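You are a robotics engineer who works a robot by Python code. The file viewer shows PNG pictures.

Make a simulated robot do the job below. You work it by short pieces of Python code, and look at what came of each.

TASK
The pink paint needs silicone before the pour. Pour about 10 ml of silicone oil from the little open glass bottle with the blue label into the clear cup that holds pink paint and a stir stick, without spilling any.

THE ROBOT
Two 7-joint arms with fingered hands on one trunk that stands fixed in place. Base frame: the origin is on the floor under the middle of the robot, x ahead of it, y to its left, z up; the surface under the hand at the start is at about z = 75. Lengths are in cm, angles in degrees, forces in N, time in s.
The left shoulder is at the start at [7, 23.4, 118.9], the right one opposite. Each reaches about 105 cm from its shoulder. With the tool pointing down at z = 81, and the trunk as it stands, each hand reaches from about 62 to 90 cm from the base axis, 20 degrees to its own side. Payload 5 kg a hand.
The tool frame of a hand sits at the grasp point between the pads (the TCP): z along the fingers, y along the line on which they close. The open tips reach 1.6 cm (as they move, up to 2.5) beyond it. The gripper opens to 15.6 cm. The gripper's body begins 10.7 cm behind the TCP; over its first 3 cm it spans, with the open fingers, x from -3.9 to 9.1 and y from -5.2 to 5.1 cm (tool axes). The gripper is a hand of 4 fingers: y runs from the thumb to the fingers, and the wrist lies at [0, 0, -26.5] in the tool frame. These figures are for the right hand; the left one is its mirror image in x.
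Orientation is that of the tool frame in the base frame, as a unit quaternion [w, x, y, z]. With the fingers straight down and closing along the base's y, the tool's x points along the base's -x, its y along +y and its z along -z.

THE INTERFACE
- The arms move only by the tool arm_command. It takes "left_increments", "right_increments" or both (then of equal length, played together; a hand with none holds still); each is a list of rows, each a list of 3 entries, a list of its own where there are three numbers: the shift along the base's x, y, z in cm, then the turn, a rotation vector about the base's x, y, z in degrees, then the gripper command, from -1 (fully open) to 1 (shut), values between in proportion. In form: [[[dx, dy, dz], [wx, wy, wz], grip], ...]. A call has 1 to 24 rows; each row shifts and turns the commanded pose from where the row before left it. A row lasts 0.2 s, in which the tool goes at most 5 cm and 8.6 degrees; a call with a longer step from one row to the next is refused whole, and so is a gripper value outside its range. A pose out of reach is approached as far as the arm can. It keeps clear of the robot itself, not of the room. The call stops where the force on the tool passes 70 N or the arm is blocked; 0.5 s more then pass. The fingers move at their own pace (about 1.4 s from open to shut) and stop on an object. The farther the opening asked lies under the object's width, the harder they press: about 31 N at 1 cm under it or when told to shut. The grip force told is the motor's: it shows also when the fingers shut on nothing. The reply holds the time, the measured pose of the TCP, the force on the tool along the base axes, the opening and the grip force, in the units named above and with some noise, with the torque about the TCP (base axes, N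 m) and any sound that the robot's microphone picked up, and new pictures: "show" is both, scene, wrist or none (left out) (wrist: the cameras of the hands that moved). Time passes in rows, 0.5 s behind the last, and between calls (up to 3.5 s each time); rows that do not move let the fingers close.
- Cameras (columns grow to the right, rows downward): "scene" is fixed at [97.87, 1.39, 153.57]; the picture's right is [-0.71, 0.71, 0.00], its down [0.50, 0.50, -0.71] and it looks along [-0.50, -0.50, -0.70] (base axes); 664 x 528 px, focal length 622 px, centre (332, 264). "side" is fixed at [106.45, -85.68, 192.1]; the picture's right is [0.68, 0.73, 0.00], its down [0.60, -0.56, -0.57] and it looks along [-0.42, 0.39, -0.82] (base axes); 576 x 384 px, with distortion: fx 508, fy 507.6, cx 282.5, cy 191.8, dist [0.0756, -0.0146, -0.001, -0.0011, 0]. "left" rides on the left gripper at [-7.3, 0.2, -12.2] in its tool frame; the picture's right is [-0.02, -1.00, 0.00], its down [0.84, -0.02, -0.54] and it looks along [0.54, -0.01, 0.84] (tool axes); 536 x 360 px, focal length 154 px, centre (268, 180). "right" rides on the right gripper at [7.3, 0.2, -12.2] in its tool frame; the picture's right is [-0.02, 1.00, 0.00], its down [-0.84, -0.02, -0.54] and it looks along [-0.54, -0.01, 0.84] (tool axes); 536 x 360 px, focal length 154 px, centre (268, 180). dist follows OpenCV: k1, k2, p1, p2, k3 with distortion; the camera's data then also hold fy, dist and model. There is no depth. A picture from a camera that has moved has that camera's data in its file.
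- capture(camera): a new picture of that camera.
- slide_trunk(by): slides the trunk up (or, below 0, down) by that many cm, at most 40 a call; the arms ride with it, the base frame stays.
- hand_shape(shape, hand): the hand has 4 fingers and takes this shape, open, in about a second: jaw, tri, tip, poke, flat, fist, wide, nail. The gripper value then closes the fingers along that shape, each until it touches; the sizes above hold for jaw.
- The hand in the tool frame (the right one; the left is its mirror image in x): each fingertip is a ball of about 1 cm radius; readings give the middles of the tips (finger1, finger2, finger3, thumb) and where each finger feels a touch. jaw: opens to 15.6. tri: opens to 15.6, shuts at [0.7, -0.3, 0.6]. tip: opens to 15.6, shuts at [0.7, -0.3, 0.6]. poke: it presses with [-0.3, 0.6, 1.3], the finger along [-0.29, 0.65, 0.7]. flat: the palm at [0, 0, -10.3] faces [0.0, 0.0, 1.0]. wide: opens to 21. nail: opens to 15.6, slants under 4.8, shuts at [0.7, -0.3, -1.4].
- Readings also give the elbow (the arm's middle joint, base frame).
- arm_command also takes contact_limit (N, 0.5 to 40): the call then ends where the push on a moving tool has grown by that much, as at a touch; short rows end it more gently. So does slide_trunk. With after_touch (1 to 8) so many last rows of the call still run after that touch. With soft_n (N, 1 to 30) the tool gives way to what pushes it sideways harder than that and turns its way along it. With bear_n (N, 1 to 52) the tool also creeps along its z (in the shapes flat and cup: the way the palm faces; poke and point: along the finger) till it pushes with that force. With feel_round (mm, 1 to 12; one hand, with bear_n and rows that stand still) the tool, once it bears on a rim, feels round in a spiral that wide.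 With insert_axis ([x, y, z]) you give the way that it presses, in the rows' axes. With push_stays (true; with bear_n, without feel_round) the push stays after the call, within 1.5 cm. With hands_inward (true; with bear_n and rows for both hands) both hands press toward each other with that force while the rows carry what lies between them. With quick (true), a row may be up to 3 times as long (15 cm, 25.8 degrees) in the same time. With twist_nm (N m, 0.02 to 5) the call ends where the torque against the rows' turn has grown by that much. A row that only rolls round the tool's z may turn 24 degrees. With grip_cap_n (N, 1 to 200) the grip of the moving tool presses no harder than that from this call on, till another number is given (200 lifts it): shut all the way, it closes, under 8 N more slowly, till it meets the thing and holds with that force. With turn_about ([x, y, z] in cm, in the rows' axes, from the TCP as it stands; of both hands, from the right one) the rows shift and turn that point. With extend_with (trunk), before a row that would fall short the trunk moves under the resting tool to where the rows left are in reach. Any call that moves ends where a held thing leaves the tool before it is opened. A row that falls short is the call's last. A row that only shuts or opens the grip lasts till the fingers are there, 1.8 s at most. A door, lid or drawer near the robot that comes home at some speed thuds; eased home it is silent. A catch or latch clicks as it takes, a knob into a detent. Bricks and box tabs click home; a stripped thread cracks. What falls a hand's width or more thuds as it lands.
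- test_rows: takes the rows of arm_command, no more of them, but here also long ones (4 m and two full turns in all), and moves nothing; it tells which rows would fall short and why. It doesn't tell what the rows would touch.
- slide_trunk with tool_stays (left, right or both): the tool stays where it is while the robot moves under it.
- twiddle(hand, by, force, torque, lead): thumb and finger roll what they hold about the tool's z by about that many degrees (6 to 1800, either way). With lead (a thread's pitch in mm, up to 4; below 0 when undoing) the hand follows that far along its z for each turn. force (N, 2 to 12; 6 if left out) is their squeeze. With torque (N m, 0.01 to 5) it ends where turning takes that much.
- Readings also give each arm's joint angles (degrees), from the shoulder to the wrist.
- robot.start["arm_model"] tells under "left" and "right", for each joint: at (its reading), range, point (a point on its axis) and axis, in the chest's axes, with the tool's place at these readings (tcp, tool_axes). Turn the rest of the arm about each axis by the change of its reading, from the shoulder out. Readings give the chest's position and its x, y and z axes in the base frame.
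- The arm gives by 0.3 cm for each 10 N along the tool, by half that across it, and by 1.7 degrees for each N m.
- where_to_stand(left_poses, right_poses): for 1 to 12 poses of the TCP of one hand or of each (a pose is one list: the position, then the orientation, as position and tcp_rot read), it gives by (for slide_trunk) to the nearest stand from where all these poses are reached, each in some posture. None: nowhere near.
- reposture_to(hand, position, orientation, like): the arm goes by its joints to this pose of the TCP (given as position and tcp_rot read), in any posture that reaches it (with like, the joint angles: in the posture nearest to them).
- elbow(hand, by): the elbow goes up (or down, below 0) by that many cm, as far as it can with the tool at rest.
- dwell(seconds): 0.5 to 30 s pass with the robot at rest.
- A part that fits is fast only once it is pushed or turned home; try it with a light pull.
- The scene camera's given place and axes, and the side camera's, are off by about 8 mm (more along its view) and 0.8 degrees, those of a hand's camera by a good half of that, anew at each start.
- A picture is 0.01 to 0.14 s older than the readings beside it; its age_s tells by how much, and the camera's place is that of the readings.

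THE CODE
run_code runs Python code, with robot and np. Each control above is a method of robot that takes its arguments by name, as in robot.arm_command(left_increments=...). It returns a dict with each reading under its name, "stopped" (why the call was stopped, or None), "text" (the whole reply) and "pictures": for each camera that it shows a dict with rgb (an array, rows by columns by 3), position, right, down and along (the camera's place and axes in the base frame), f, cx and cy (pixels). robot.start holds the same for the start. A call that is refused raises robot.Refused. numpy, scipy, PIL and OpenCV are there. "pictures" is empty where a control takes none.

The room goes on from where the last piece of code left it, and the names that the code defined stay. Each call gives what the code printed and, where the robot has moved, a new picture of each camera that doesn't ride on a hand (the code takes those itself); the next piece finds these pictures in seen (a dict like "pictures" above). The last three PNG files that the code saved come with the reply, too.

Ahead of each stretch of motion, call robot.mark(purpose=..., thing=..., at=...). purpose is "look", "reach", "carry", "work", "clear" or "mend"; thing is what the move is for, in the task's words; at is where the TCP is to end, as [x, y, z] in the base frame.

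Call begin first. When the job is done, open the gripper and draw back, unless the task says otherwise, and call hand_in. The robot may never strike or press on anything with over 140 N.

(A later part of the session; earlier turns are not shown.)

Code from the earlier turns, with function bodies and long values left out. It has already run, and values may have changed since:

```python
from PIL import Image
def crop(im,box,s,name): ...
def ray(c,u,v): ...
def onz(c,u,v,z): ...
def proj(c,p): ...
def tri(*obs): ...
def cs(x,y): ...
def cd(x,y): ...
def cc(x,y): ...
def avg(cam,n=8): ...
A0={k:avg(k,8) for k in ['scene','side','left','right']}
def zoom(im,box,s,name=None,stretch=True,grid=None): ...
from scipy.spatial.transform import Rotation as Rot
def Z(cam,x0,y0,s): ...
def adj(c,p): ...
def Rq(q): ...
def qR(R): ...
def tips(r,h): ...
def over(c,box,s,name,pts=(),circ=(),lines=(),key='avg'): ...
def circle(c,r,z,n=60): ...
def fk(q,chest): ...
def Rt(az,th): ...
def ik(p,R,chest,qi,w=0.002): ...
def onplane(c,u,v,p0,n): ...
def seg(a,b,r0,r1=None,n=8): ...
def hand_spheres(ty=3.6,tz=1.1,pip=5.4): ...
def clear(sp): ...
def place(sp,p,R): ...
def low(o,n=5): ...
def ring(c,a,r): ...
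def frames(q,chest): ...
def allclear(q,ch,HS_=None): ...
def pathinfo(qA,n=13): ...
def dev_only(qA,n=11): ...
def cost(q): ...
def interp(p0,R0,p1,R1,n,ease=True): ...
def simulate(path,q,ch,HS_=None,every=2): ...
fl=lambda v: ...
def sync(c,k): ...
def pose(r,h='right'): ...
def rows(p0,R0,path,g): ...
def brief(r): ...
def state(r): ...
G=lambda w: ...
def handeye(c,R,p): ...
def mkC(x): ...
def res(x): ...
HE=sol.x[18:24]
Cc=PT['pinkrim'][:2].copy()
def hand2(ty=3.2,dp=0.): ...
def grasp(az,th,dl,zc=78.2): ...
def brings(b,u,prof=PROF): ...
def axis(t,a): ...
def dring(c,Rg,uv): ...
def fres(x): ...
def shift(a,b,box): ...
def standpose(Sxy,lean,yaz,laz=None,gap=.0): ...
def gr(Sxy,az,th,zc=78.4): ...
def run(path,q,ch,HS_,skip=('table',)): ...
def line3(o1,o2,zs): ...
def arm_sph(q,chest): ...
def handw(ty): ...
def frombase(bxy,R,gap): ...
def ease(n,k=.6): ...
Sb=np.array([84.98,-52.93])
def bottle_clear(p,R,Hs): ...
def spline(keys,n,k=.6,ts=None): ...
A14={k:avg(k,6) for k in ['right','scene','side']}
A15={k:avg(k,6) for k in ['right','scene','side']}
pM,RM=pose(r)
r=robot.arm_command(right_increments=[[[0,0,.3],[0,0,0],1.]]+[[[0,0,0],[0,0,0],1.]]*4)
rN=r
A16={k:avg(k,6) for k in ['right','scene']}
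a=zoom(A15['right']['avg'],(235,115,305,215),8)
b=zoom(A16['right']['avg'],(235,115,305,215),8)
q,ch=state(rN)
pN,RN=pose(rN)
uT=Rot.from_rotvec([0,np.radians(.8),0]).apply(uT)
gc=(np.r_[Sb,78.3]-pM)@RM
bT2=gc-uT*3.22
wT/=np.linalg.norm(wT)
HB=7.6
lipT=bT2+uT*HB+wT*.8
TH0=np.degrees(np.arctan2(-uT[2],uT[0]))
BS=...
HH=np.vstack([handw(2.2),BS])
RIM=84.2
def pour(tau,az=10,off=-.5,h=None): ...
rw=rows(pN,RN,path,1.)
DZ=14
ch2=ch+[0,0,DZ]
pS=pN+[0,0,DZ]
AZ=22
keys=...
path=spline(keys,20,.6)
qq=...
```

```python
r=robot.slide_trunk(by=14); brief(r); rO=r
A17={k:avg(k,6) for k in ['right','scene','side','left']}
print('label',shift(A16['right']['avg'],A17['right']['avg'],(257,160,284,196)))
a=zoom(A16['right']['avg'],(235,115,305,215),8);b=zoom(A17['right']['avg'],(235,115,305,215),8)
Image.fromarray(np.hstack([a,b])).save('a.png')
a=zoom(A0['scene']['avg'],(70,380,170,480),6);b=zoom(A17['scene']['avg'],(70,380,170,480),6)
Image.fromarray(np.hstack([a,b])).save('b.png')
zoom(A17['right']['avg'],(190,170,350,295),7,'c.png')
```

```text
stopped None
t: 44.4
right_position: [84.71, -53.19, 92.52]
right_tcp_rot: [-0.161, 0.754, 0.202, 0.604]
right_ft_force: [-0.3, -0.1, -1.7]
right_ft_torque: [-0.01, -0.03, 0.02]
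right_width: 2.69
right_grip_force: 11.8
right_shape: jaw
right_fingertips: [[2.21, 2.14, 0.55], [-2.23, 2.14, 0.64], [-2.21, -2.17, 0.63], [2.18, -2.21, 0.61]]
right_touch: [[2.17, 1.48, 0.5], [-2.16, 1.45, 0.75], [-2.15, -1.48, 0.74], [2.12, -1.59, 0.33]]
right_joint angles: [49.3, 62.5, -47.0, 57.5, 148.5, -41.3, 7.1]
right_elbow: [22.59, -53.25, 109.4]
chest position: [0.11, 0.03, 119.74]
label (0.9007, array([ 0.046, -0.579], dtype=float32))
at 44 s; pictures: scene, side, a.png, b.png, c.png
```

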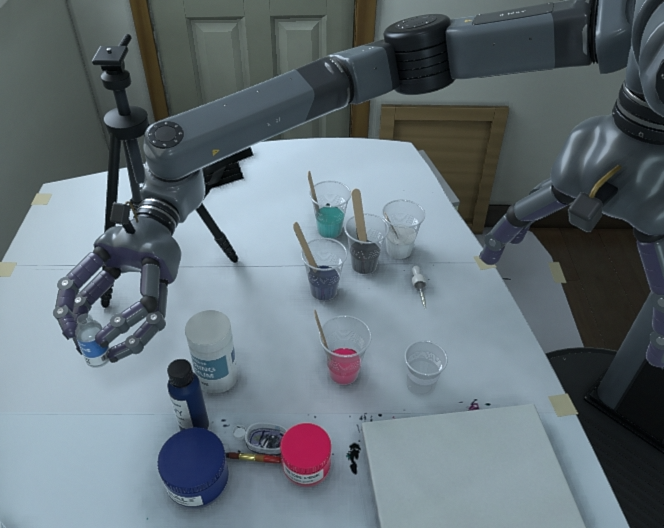

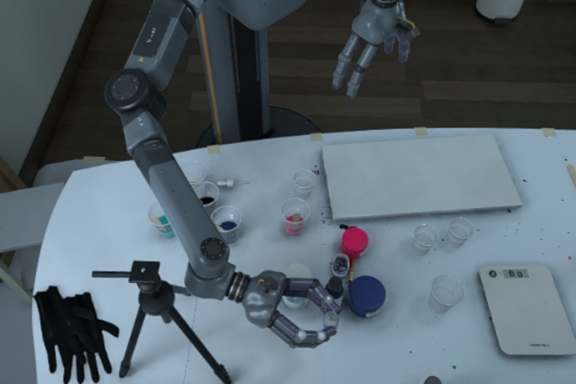

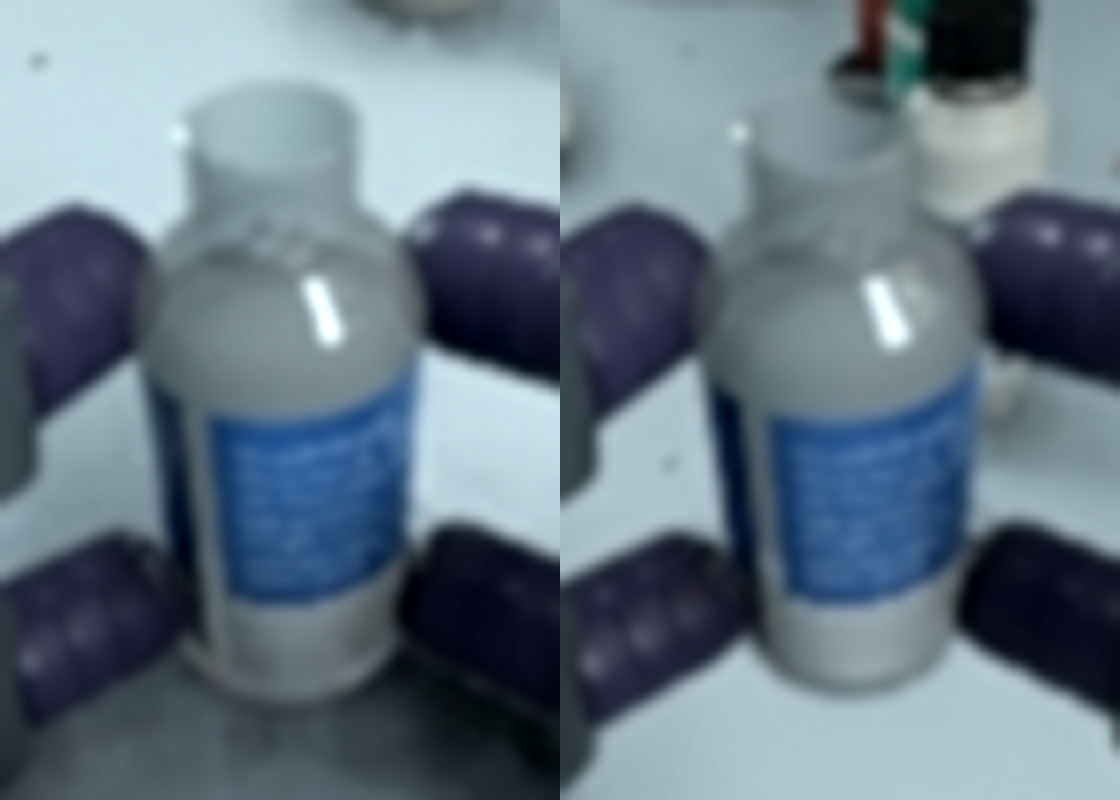

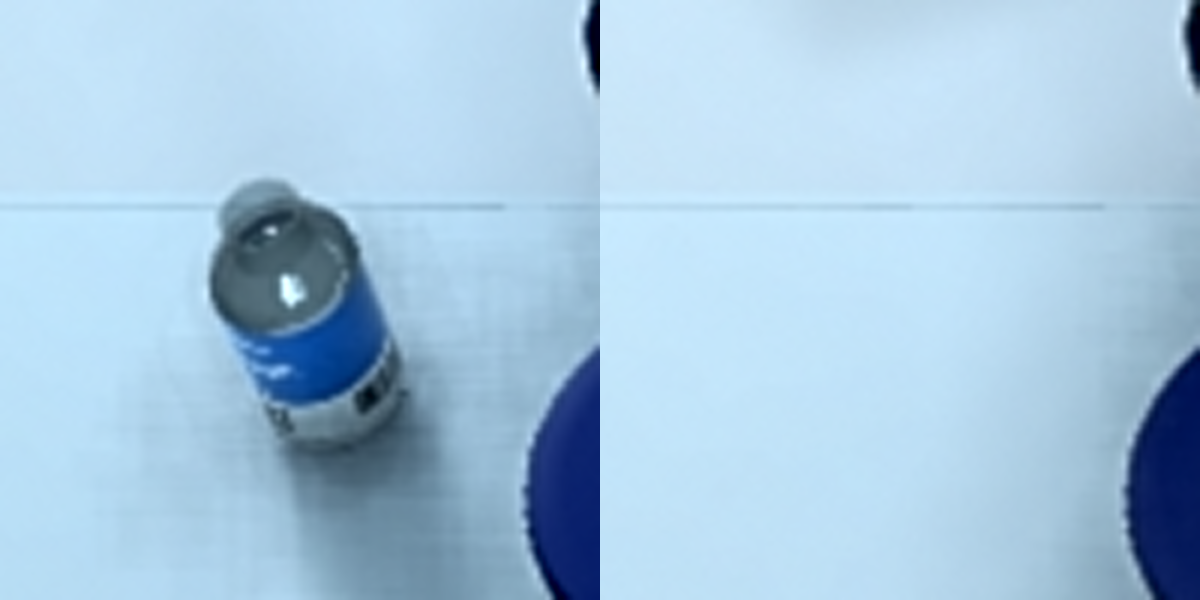

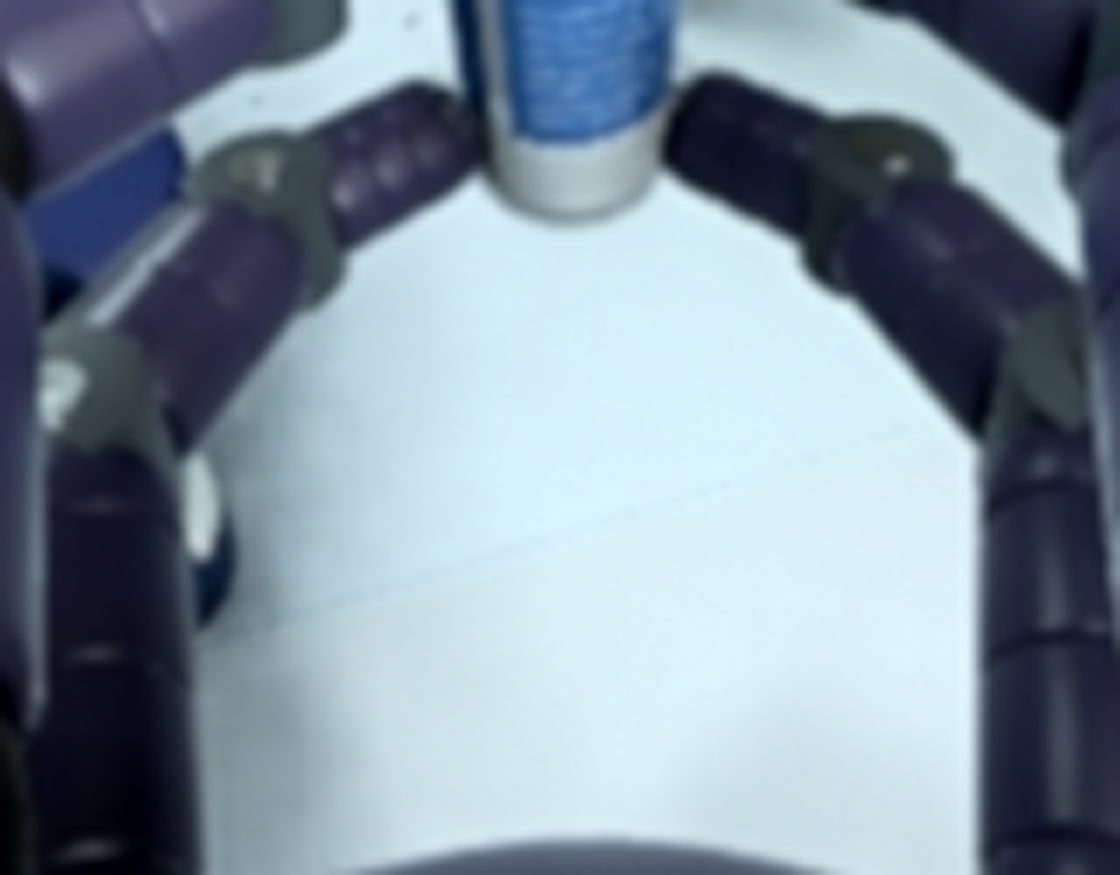

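```python
q,ch=state(rO);pS,RS=pose(rO)
AZ=18
pe,Re=pour(50,AZ,h=5.7)
keys=[(pS,RS),(pS+[-2.5,1.6,4.0],Rt(27,24)),(np.array([68,-44,98.5]),Rt(23,43)),(np.array([55.5,-37.6,95.5]),Rt(AZ,56)),(pe,Re)]
path=spline(keys,22,.85)
qq,e,m=run(path,q,ch,HH);print(qq.round(0),e,low(m))
rw=rows(pS,RS,path,1.)
t=robot.test_rows(right_increments=rw);print(t['text'])
if 'fall short' not in t['text']:
    robot.mark(purpose='carry',thing='little glass bottle with the blue label',at=fl(pe.round(1)))
    r=robot.arm_command(right_increments=rw); brief(r); rP=r; print(pe)
    A18={k:avg(k,8) for k in ['right','scene','side','left']}
    pP,RP=pose(r);cP=handeye(A18['right'],RP,HE)
    L=brings(pP+RP@bT2,RP@uT)+[circle(Cc,3.7,84.1),circle(Cc,2.6,77.85),circle(Cc,2.15,75.1)]
    over(cP,(190,80,350,240),7,'a.png',lines=L)
    over(sync(A18['scene'],'scene'),(290,260,420,400),8,'b.png',lines=L)
    zoom(A18['left']['avg'],(330,50,450,150),9,'c.png')
```

```text
[ 54. 104. -73. 140.  70. -48. 116.] 0.0 {'pinkcup': 1.3, 'leg1': 2.2, 'pinkstick': 2.4, 'hub': 2.9, 'darkcap': 4.2}
every row is in reach
right fingertips at the last pose, as now bent (base frame): [[54.9, -38.7, 88.7], [51.2, -39.9, 86.8], [49.8, -35.7, 86.8], [53.6, -34.5, 88.7]]
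stopped None
t: 49.2
right_position: [52.19, -37.32, 88.38]
right_tcp_rot: [-0.038, 0.962, 0.151, 0.226]
right_ft_force: [0.7, 0.3, -1.5]
right_ft_torque: [-0.02, -0.01, 0.03]
right_width: 2.7
right_grip_force: 12.1
right_shape: jaw
right_fingertips: [[2.21, 2.14, 0.55], [-2.23, 2.14, 0.64], [-2.21, -2.17, 0.63], [2.18, -2.21, 0.61]]
right_touch: [[2.19, 1.46, 0.46], [-2.22, 1.51, 0.76], [-2.18, -1.48, 0.78], [2.14, -1.6, 0.4]]
right_joint angles: [54.4, 104.2, -73.4, 139.7, 69.6, -47.5, 116.3]
right_elbow: [3.07, -58.13, 124.16]
right joints allow a turn about the tool's z of: [50.0, -290.0]
chest position: [-0.02, -0.01, 120.14]
[ 52.32007448 -37.26321473  88.15421142]
at 50 s; pictures: scene, side, a.png, b.png, c.png
```

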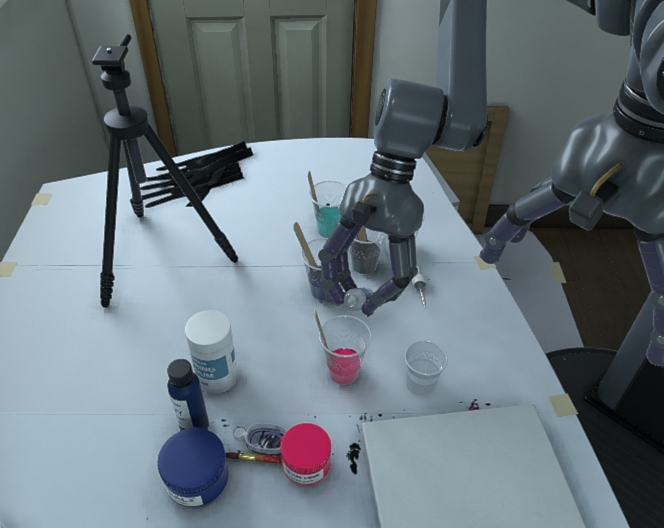

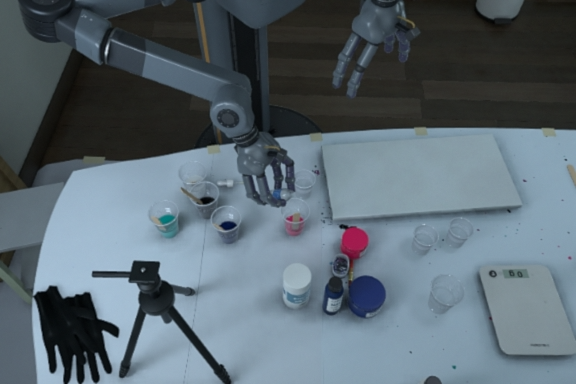

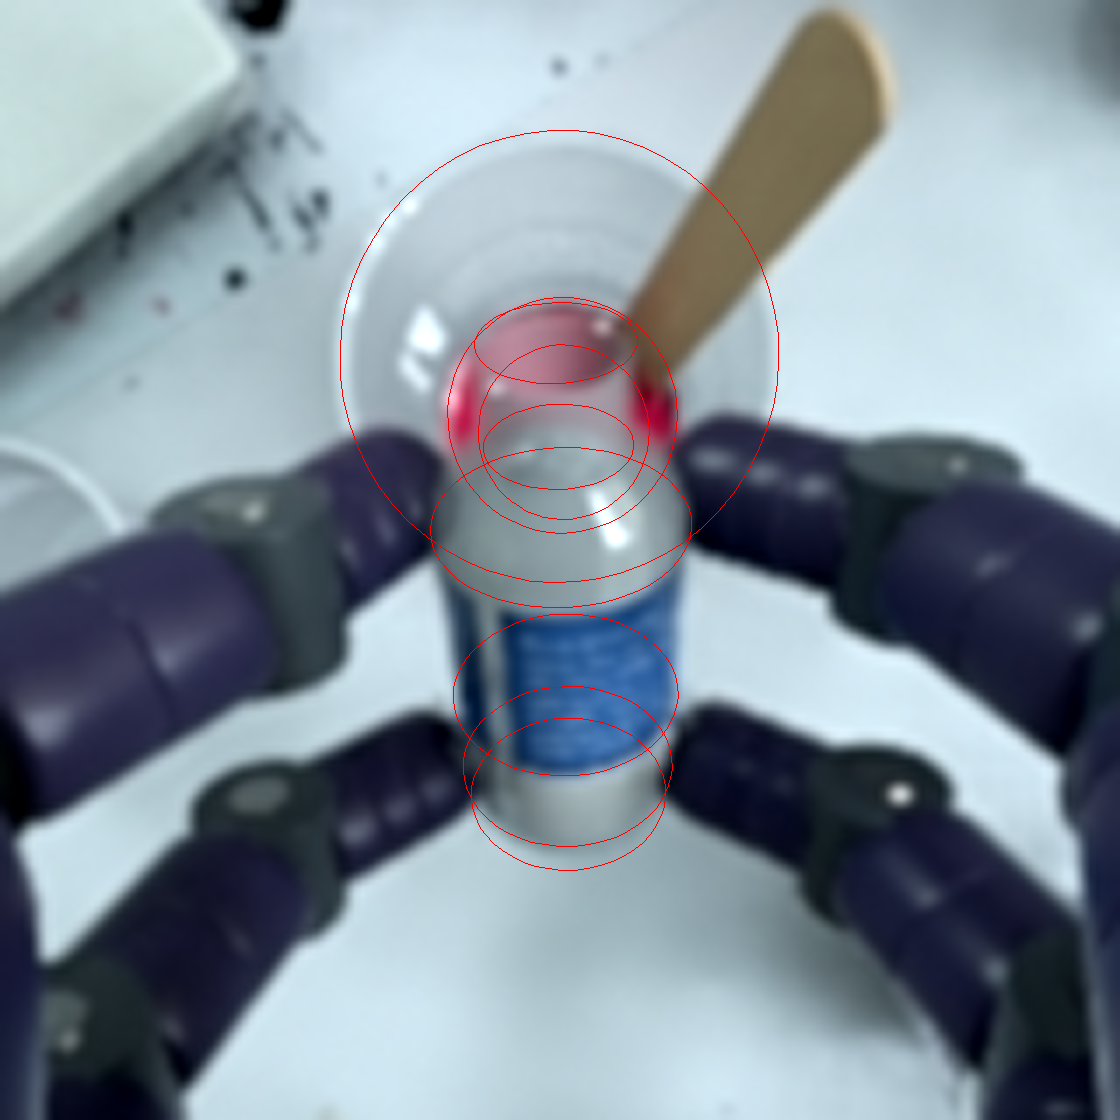

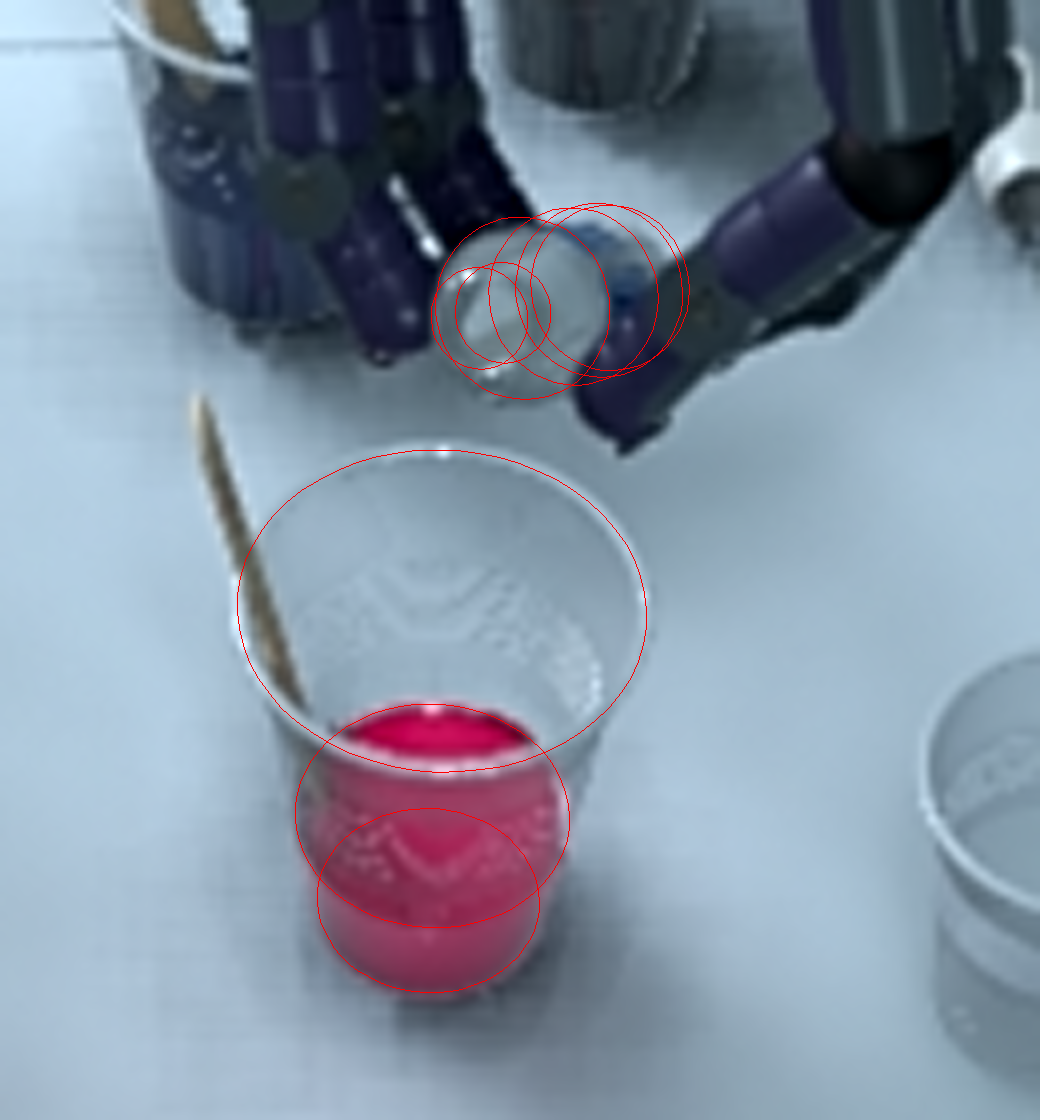

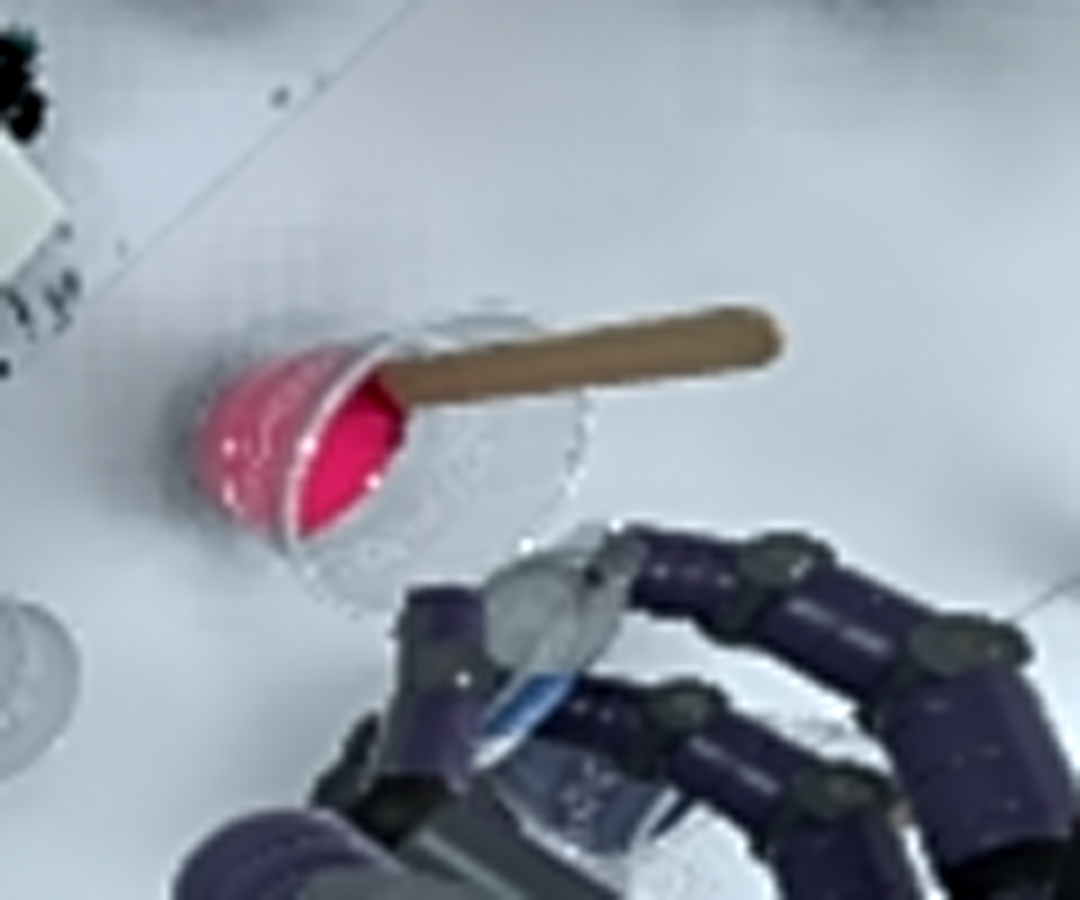

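```python
cS=sync(A18['scene'],'scene')
im=A18['scene']['avg']
red=im[...,0]-im[...,1]
np.set_printoptions(linewidth=200,suppress=True)
print(red[343:358,330:358].round(0).astype(int))
zoom(im,(320,340,368,390),20,'a.png')
Lv=[circle(Cc,2.55,77.85)]
over(cS,(320,340,368,390),20,'b.png',lines=Lv+[circle(Cc,2.1,75.15)])
over(sync(A18['side'],'side'),(275,195,315,242),20,'c.png',lines=Lv+[circle(Cc,2.1,75.15),circle(Cc,3.7,84.1)])
def held(tau,ri=1.42,rn=.68,hb=.3,hs=5.45,hn=6.35,H=7.6):
    zs=np.linspace(hb,H,300);t=np.clip((zs-hs)/(hn-hs),0,1);rr=rn+(ri-rn)*np.sqrt(1-t**2)
    a=np.radians(tau); x0=rn-(H-zs)*np.cos(a)/np.sin(a)
    c=np.clip(x0/rr,-1,1); return np.trapezoid(rr**2*(np.arccos(c)-c*np.sqrt(1-c*c)),zs)
print([(t_,round(held(t_),1)) for t_ in (1,50,55,60,63,66,69,72,75,78,81,84,87,90,93,96)])
```

```text
[[-17 -18 -17 -18 -17 -17 -18 -18 -18 -17 -17 -17 -18 -18 -17 -17 -18 -18 -18 -17 -17 -17 -17 -17 -17 -17 -17 -17]
 [-18 -18 -18 -17 -17 -18 -18 -18 -18 -18 -17 -17 -18 -18 -17 -18 -18 -18 -18 -17 -17 -17 -17 -17 -17 -17 -17 -17]
 [-17 -17 -17 -17 -17 -18 -18 -18 -18 -17 -17 -17 -18 -17 -18 -17 -18 -18 -18 -18 -18 -17 -17 -17 -17 -17 -17 -17]
 [-17 -17 -17 -17 -18 -18 -18 -17 -16 -14 -13 -12 -12 -12 -12 -12 -13 -14 -16 -17 -17 -18 -18 -18 -17 -17 -17 -16]
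 [-17 -17 -17 -17 -17 -16 -14 -10  -5   1   6  10  10   9   9   9   8   4  -3  -8 -11 -13 -15 -17 -17 -17 -17 -16]
 [-16 -16 -16 -14 -11  -4   4  15  28  40  49  53  53  50  49  51  51  44  32  21  13   6  -2  -9 -14 -16 -17 -17]
 [-15 -13 -11  -4   9  26  44  61  77  89  97 100  98  95  93  96  97  91  80  68  57  46  31  14  -1 -10 -16 -17]
 [-12  -7   1  17  40  67  91 109 120 126 128 127 125 122 122 123 124 122 116 110 103  92  75  53  30   8  -8 -15]
 [ -9  -2  12  35  64  92 116 131 138 139 137 135 133 132 131 132 132 132 130 128 126 120 109  90  64  34   6 -11]
 [ -7  -1  11  32  56  81 103 119 128 132 132 132 132 131 130 130 130 130 128 128 127 123 115 102  80  48  16  -6]
 [  0   2   8  17  30  44  62  79  93 104 110 114 116 117 117 117 117 115 113 111 108 100  90  78  61  38  15  -3]
 [  7  12  14  15  16  19  27  36  48  60  69  74  78  82  83  84  83  80  76  73  69  60  49  40  30  21  13   6]
 [ 11  21  27  27  25  22  21  21  24  28  32  34  37  40  42  42  42  39  35  32  30  27  23  21  19  20  23  22]
 [ 11  24  34  38  39  39  38  34  30  28  26  24  24  25  25  25  25  24  22  20  21  22  26  29  32  36  39  38]
 [ 10  23  34  41  45  50  52  52  50  48  45  43  41  40  39  39  39  39  39  38  39  41  44  47  48  49  48  44]]
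[(1, np.float64(39.0)), (50, np.float64(37.2)), (55, np.float64(36.3)), (60, np.float64(35.1)), (63, np.float64(34.1)), (66, np.float64(32.8)), (69, np.float64(31.3)), (72, np.float64(29.1)), (75, np.float64(26.2)), (78, np.float64(22.6)), (81, np.float64(18.7)), (84, np.float64(14.9)), (87, np.float64(11.1)), (90, np.float64(7.6)), (93, np.float64(4.5)), (96, np.float64(2.1))]
at 50 s; pictures: a.png, b.png, c.png
```

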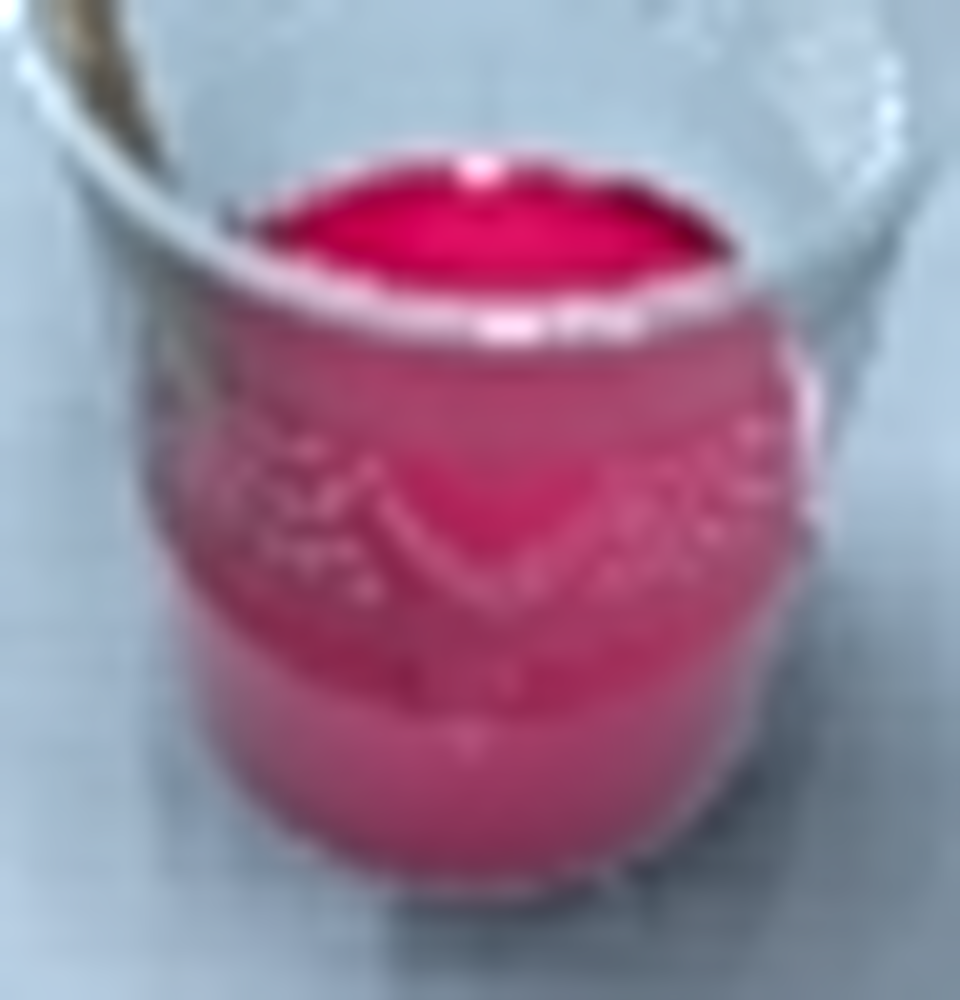

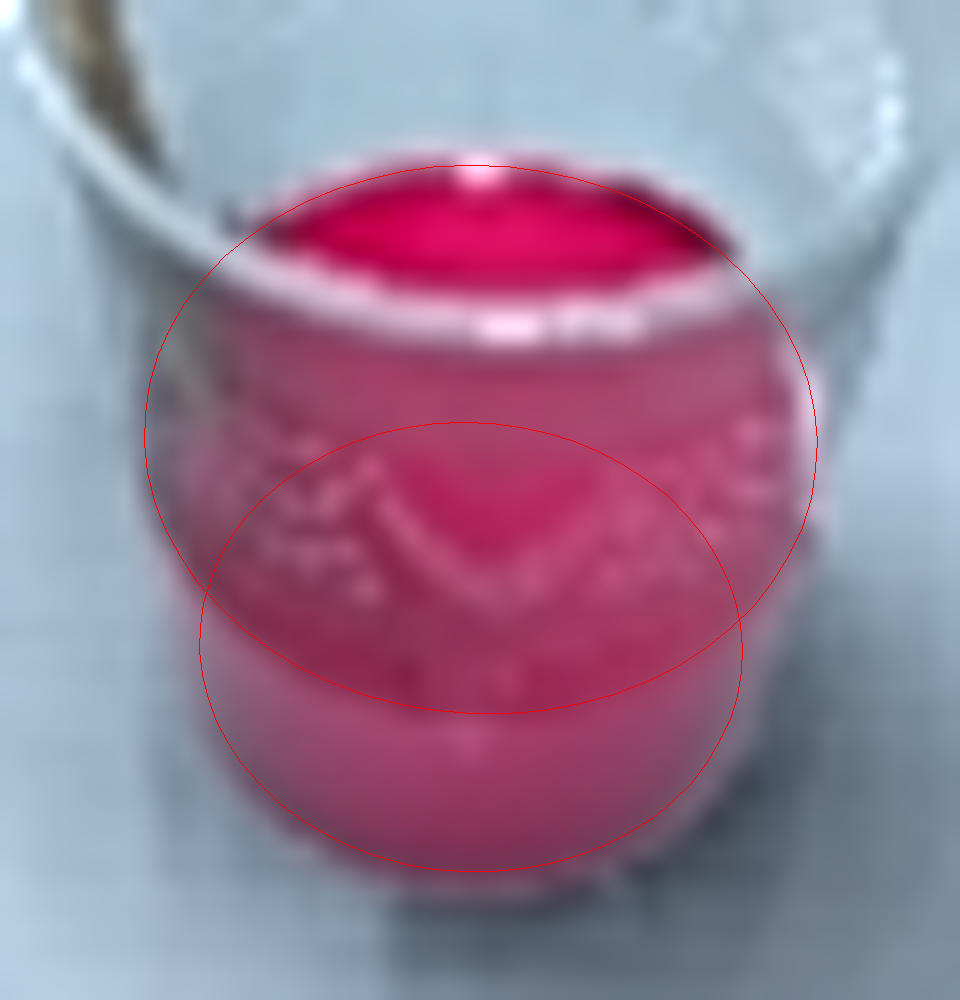

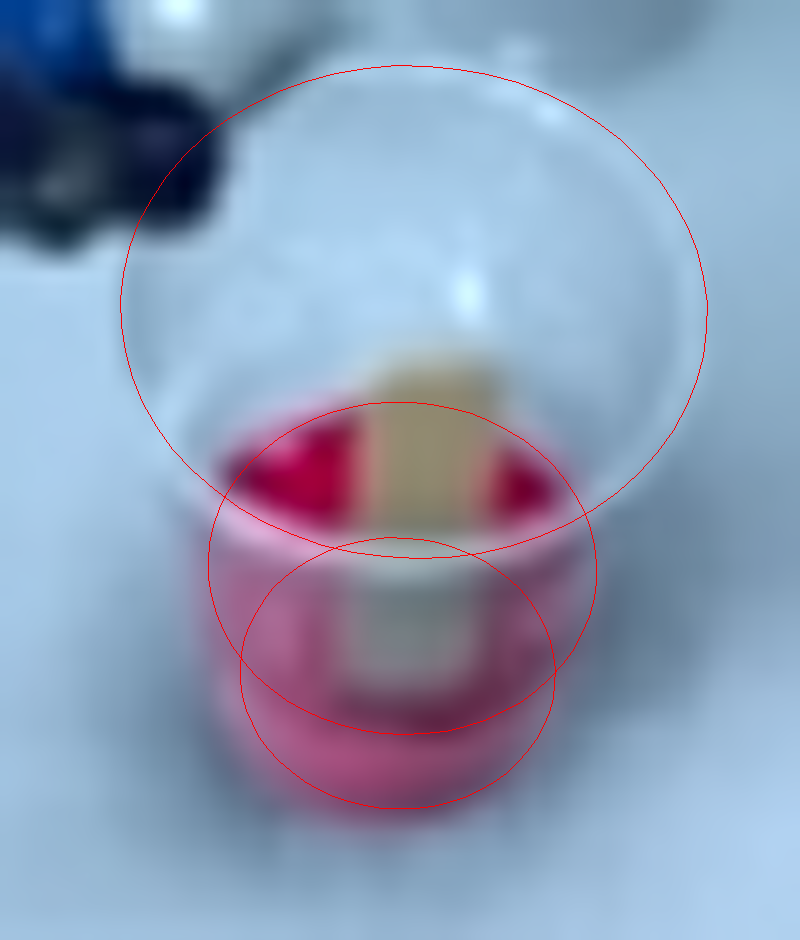

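```python
def edges(im):
    g=im[...,1]; rd=im[...,0]-im[...,1]; o=[];o2=[]
    for c in [337,338,339,340,341,347,348,349,350,351,352]:
        col=g[338:354,c]; top=np.median(col[:4]); lo=col[6:].min(); th=(top+lo)/2
        k=np.where(col<th)[0][0]; o.append(338+k-1+(col[k-1]-th)/(col[k-1]-col[k]))
    for c in range(338,352):
        col=rd[338:354,c]; top=np.median(col[:4]); hi=col.max(); th=(top+hi)/2
        k=np.where(col>th)[0][0]; o2.append(338+k-1+(th-col[k-1])/(col[k]-col[k-1]))
    return np.array([np.mean(o),np.mean(o2)])
E0=edges(A18['scene']['avg']);print(E0,edges(A0['scene']['avg']),edges(A17['scene']['avg']),edges(A14['scene']['avg']))
def modeledge(ml):
    hs=np.linspace(0,2,400);rr=2.58+.171*hs;V=np.cumsum(np.pi*rr**2)*(hs[1]-hs[0]);h=np.interp(ml,V,hs)
    P2=proj(cS,circle(Cc,2.58+.171*h,77.85+h,720));m=(P2[:,0]>337)&(P2[:,0]<352)&(P2[:,1]<P2[:,1].mean()); return P2[m,1].mean(),P2[:,1].max()
MLS=np.linspace(0,30,31);ME=np.array([modeledge(m_)[0] for m_ in MLS]);print(ME[0]-ME[[5,10,15]],modeledge(0)[1]-modeledge(10)[1])
def ml(im):
    d=E0-edges(im); return np.where(d>0,np.interp(d,ME[0]-ME,MLS),d*4).round(2)
def tilt_of(r): return float(np.degrees(np.arccos((pose(r)[1]@uT)[2])))
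cur=[pe,Re]; tau_now=50
def tilt_to(t1,n,hold=0):
    global cur,tau_now
    pth=[pour(tau_now+(t1-tau_now)*s_,AZ,h=np.interp(tau_now+(t1-tau_now)*s_,[50,60,70,80,90,110],[5.7,4.2,3.3,2.6,2.2,2.1])) for s_ in ease(n)]
    rw=rows(*cur,pth,1.)+[[[0,0,0],[0,0,0],1.]]*hold
    r=robot.arm_command(right_increments=rw); cur=list(pth[-1]); tau_now=t1
    return r
LOG=[]
def look(r,n=3):
    a={k:avg(k,n) for k in ['scene','right']}
    m_=ml(a['scene']['avg']); p_,R_=pose(r)
    print('t',r['t'],'tilt',round(tilt_of(r),1),'ml',m_,'lip',(p_+R_@lipT).round(1),'stopped',r['stopped'],[l for l in r['text'].split('\n') if 'sound' in l or 'hear' in l])
    LOG.append((r,a,m_)); return m_
def strip(ids):
    Image.fromarray(np.hstack([zoom(LOG[i][1]['scene']['avg'],(315,295,385,390),5) for i in ids])).save('a.png')
    Image.fromarray(np.hstack([zoom(LOG[i][1]['right']['avg'],(235,110,305,230),5) for i in ids])).save('b.png')
robot.mark(purpose='work',thing='silicone oil into the cup of pink paint',at=fl(pour(82,AZ)[0].round(1)))
r=tilt_to(70,8); m_=look(r)
strip([0])
```

```text
[348.43889131 348.41113777] [348.52403128 348.53332546] [348.32720891 348.37242856] [348.32447273 348.35256275]
[1.12829779 2.25421417 3.36095301] 1.367635822244381
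t 51.9 tilt 70.1 ml [-0.32 -0.43] lip [ 56.1 -36.   87.5] stopped None []
at 53 s; pictures: scene, side, a.png, b.png
```

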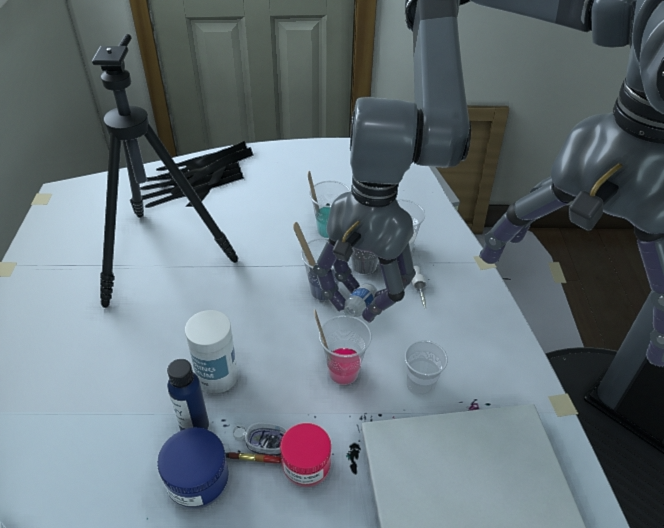

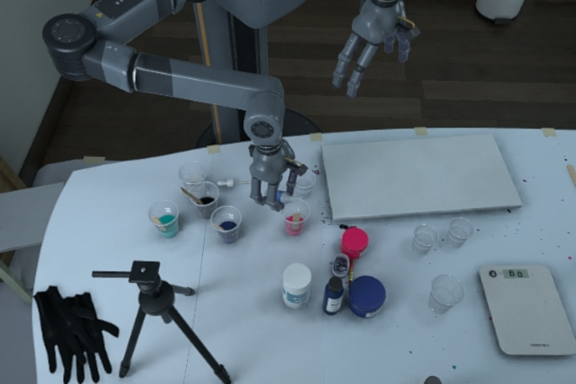

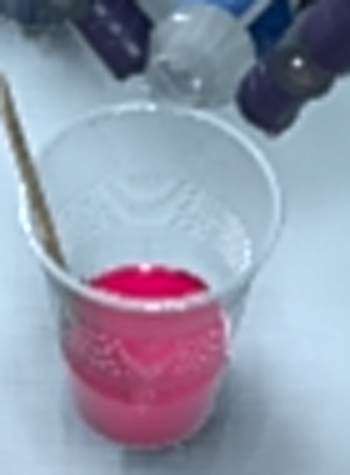

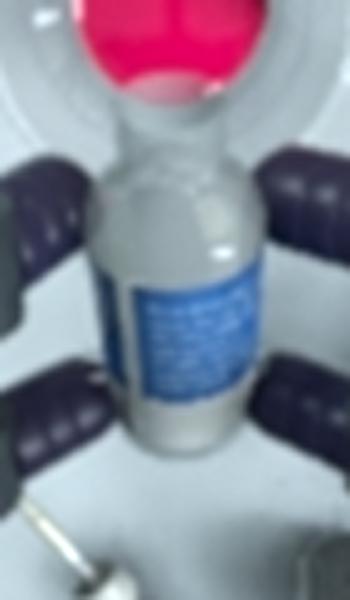

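```python
for t_ in (73,76,79,82):
    r=tilt_to(t_,2); 
    c1=robot.capture(camera='scene')['pictures']['scene']
    m_=look(r); LOG[-1][1]['first']=c1
    if m_.mean()>.8: break
ids=list(range(len(LOG)))[-4:]
Image.fromarray(np.hstack([zoom(LOG[i][1]['scene']['avg'],(315,285,385,390),5) for i in ids])).save('a.png')
Image.fromarray(np.hstack([zoom(LOG[i][1]['right']['avg'],(235,50,305,190),5) for i in ids])).save('b.png')
zoom(LOG[-1][1]['first']['rgb'],(315,285,385,390),9,'c.png')
```

```text
t 53.7 tilt 72.9 ml [-0.29 -0.36] lip [ 56.1 -36.   87.5] stopped None []
t 55.4 tilt 75.9 ml [-0.18 -0.17] lip [ 56.1 -36.   87.3] stopped None []
t 57.5 tilt 79.1 ml [-0.04 -0.17] lip [ 55.9 -35.9  87. ] stopped None []
t 58.7 tilt 82.0 ml [0.04 1.48] lip [ 55.9 -36.   86.9] stopped None []
at 63 s; pictures: scene, side, a.png, b.png, c.png
```

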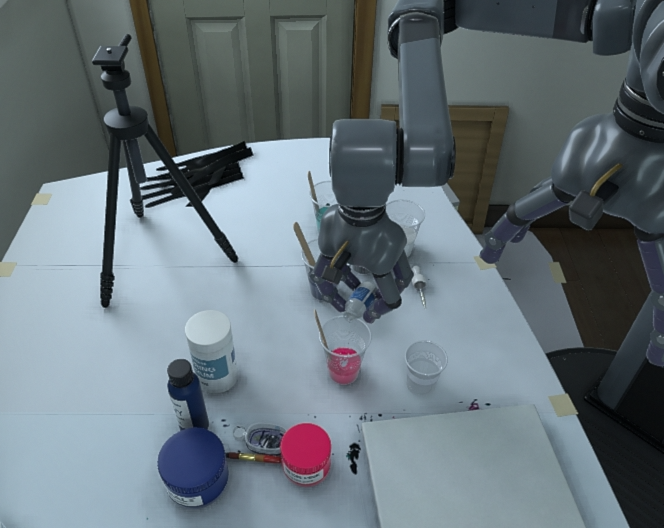

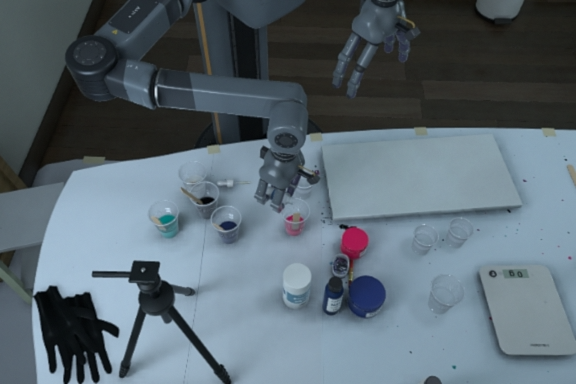

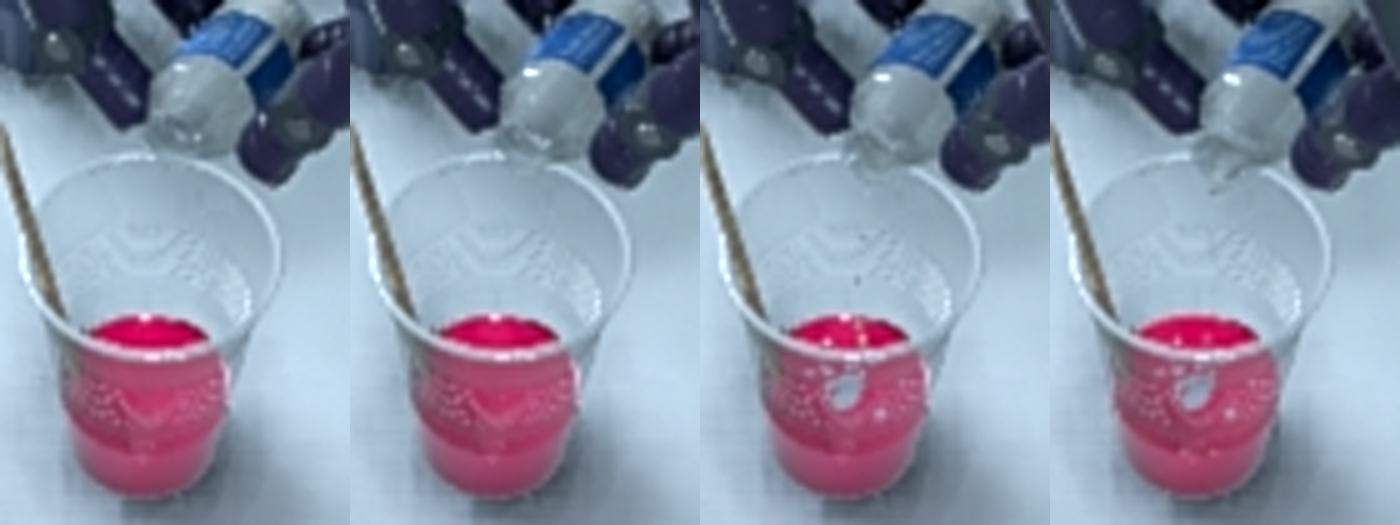

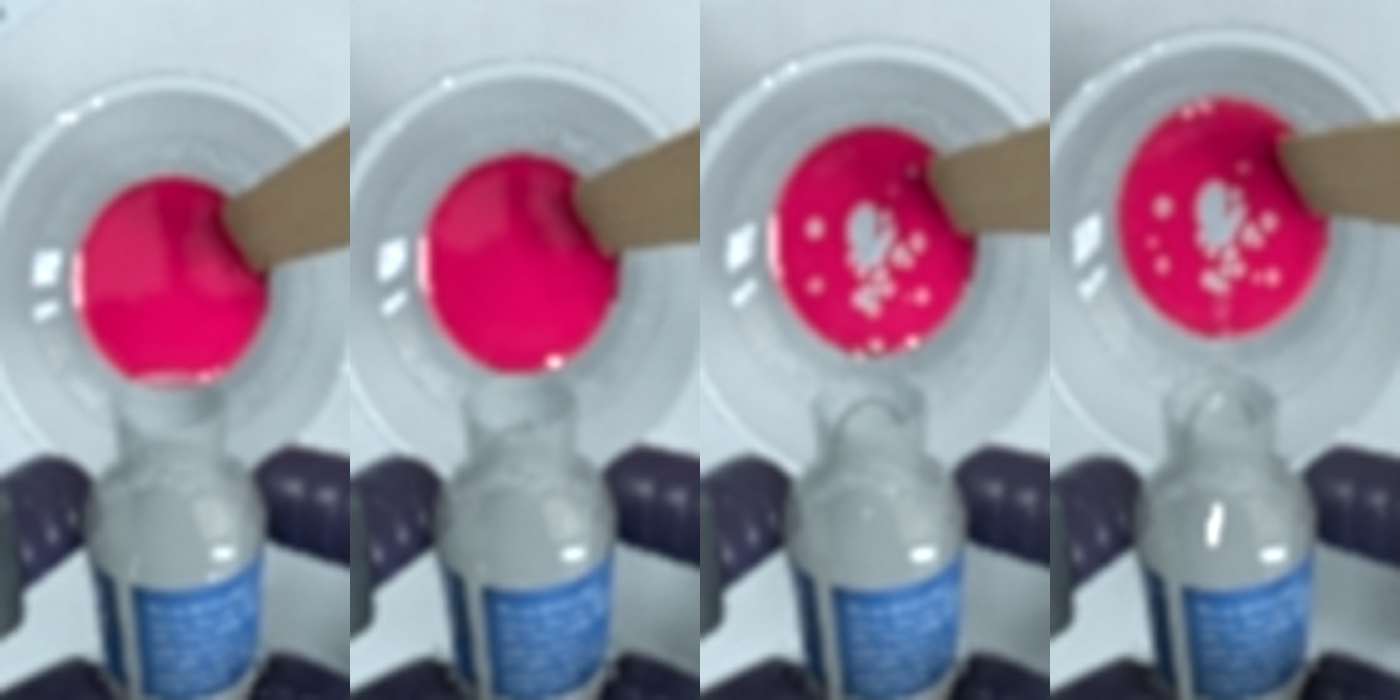

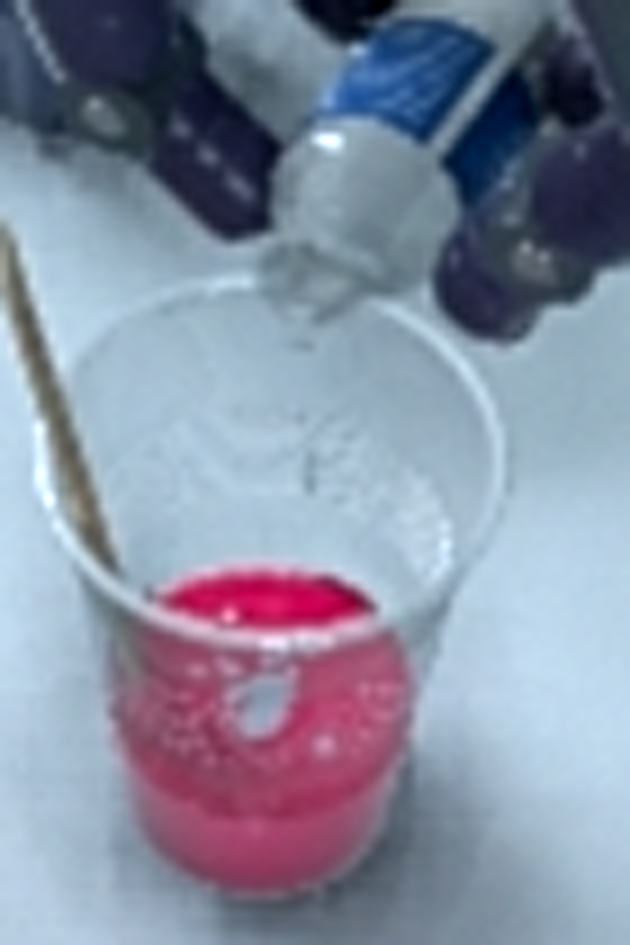

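```python
A19={k:avg(k,6) for k in ['scene','right','side','left']}
print(ml(A19['scene']['avg']))
Image.fromarray(np.hstack([zoom(x['scene']['avg'],(320,338,368,390),14,stretch=False) for x in (LOG[2][1],A19)])).save('a.png')
Image.fromarray(np.hstack([zoom(x['right']['avg'],(240,55,300,160),9,stretch=False) for x in (LOG[4][1],A19)])).save('b.png')
Image.fromarray(np.hstack([zoom(x['left']['avg'],(345,80,395,125),13,stretch=False) for x in (A18,A19)])).save('c.png')
for x in (LOG[2][1],A19): print(x['scene']['avg'][342:353,338:350].mean(1).round(0).T)
```

```text
[2.84 3.78]
[[137. 137. 138. 137. 142. 156. 155. 141. 153. 165. 161.]
 [155. 154. 156. 155. 156. 152. 113.  53.  32.  31.  29.]
 [167. 167. 168. 167. 168. 167. 136.  89.  81.  86.  83.]]
[[136. 136. 138. 140. 151. 154. 147. 142. 154. 160. 162.]
 [154. 154. 155. 155. 150. 118.  65.  28.  29.  37.  48.]
 [167. 166. 168. 167. 165. 140.  99.  74.  80.  87.  93.]]
at 69 s; pictures: a.png, b.png, c.png
```

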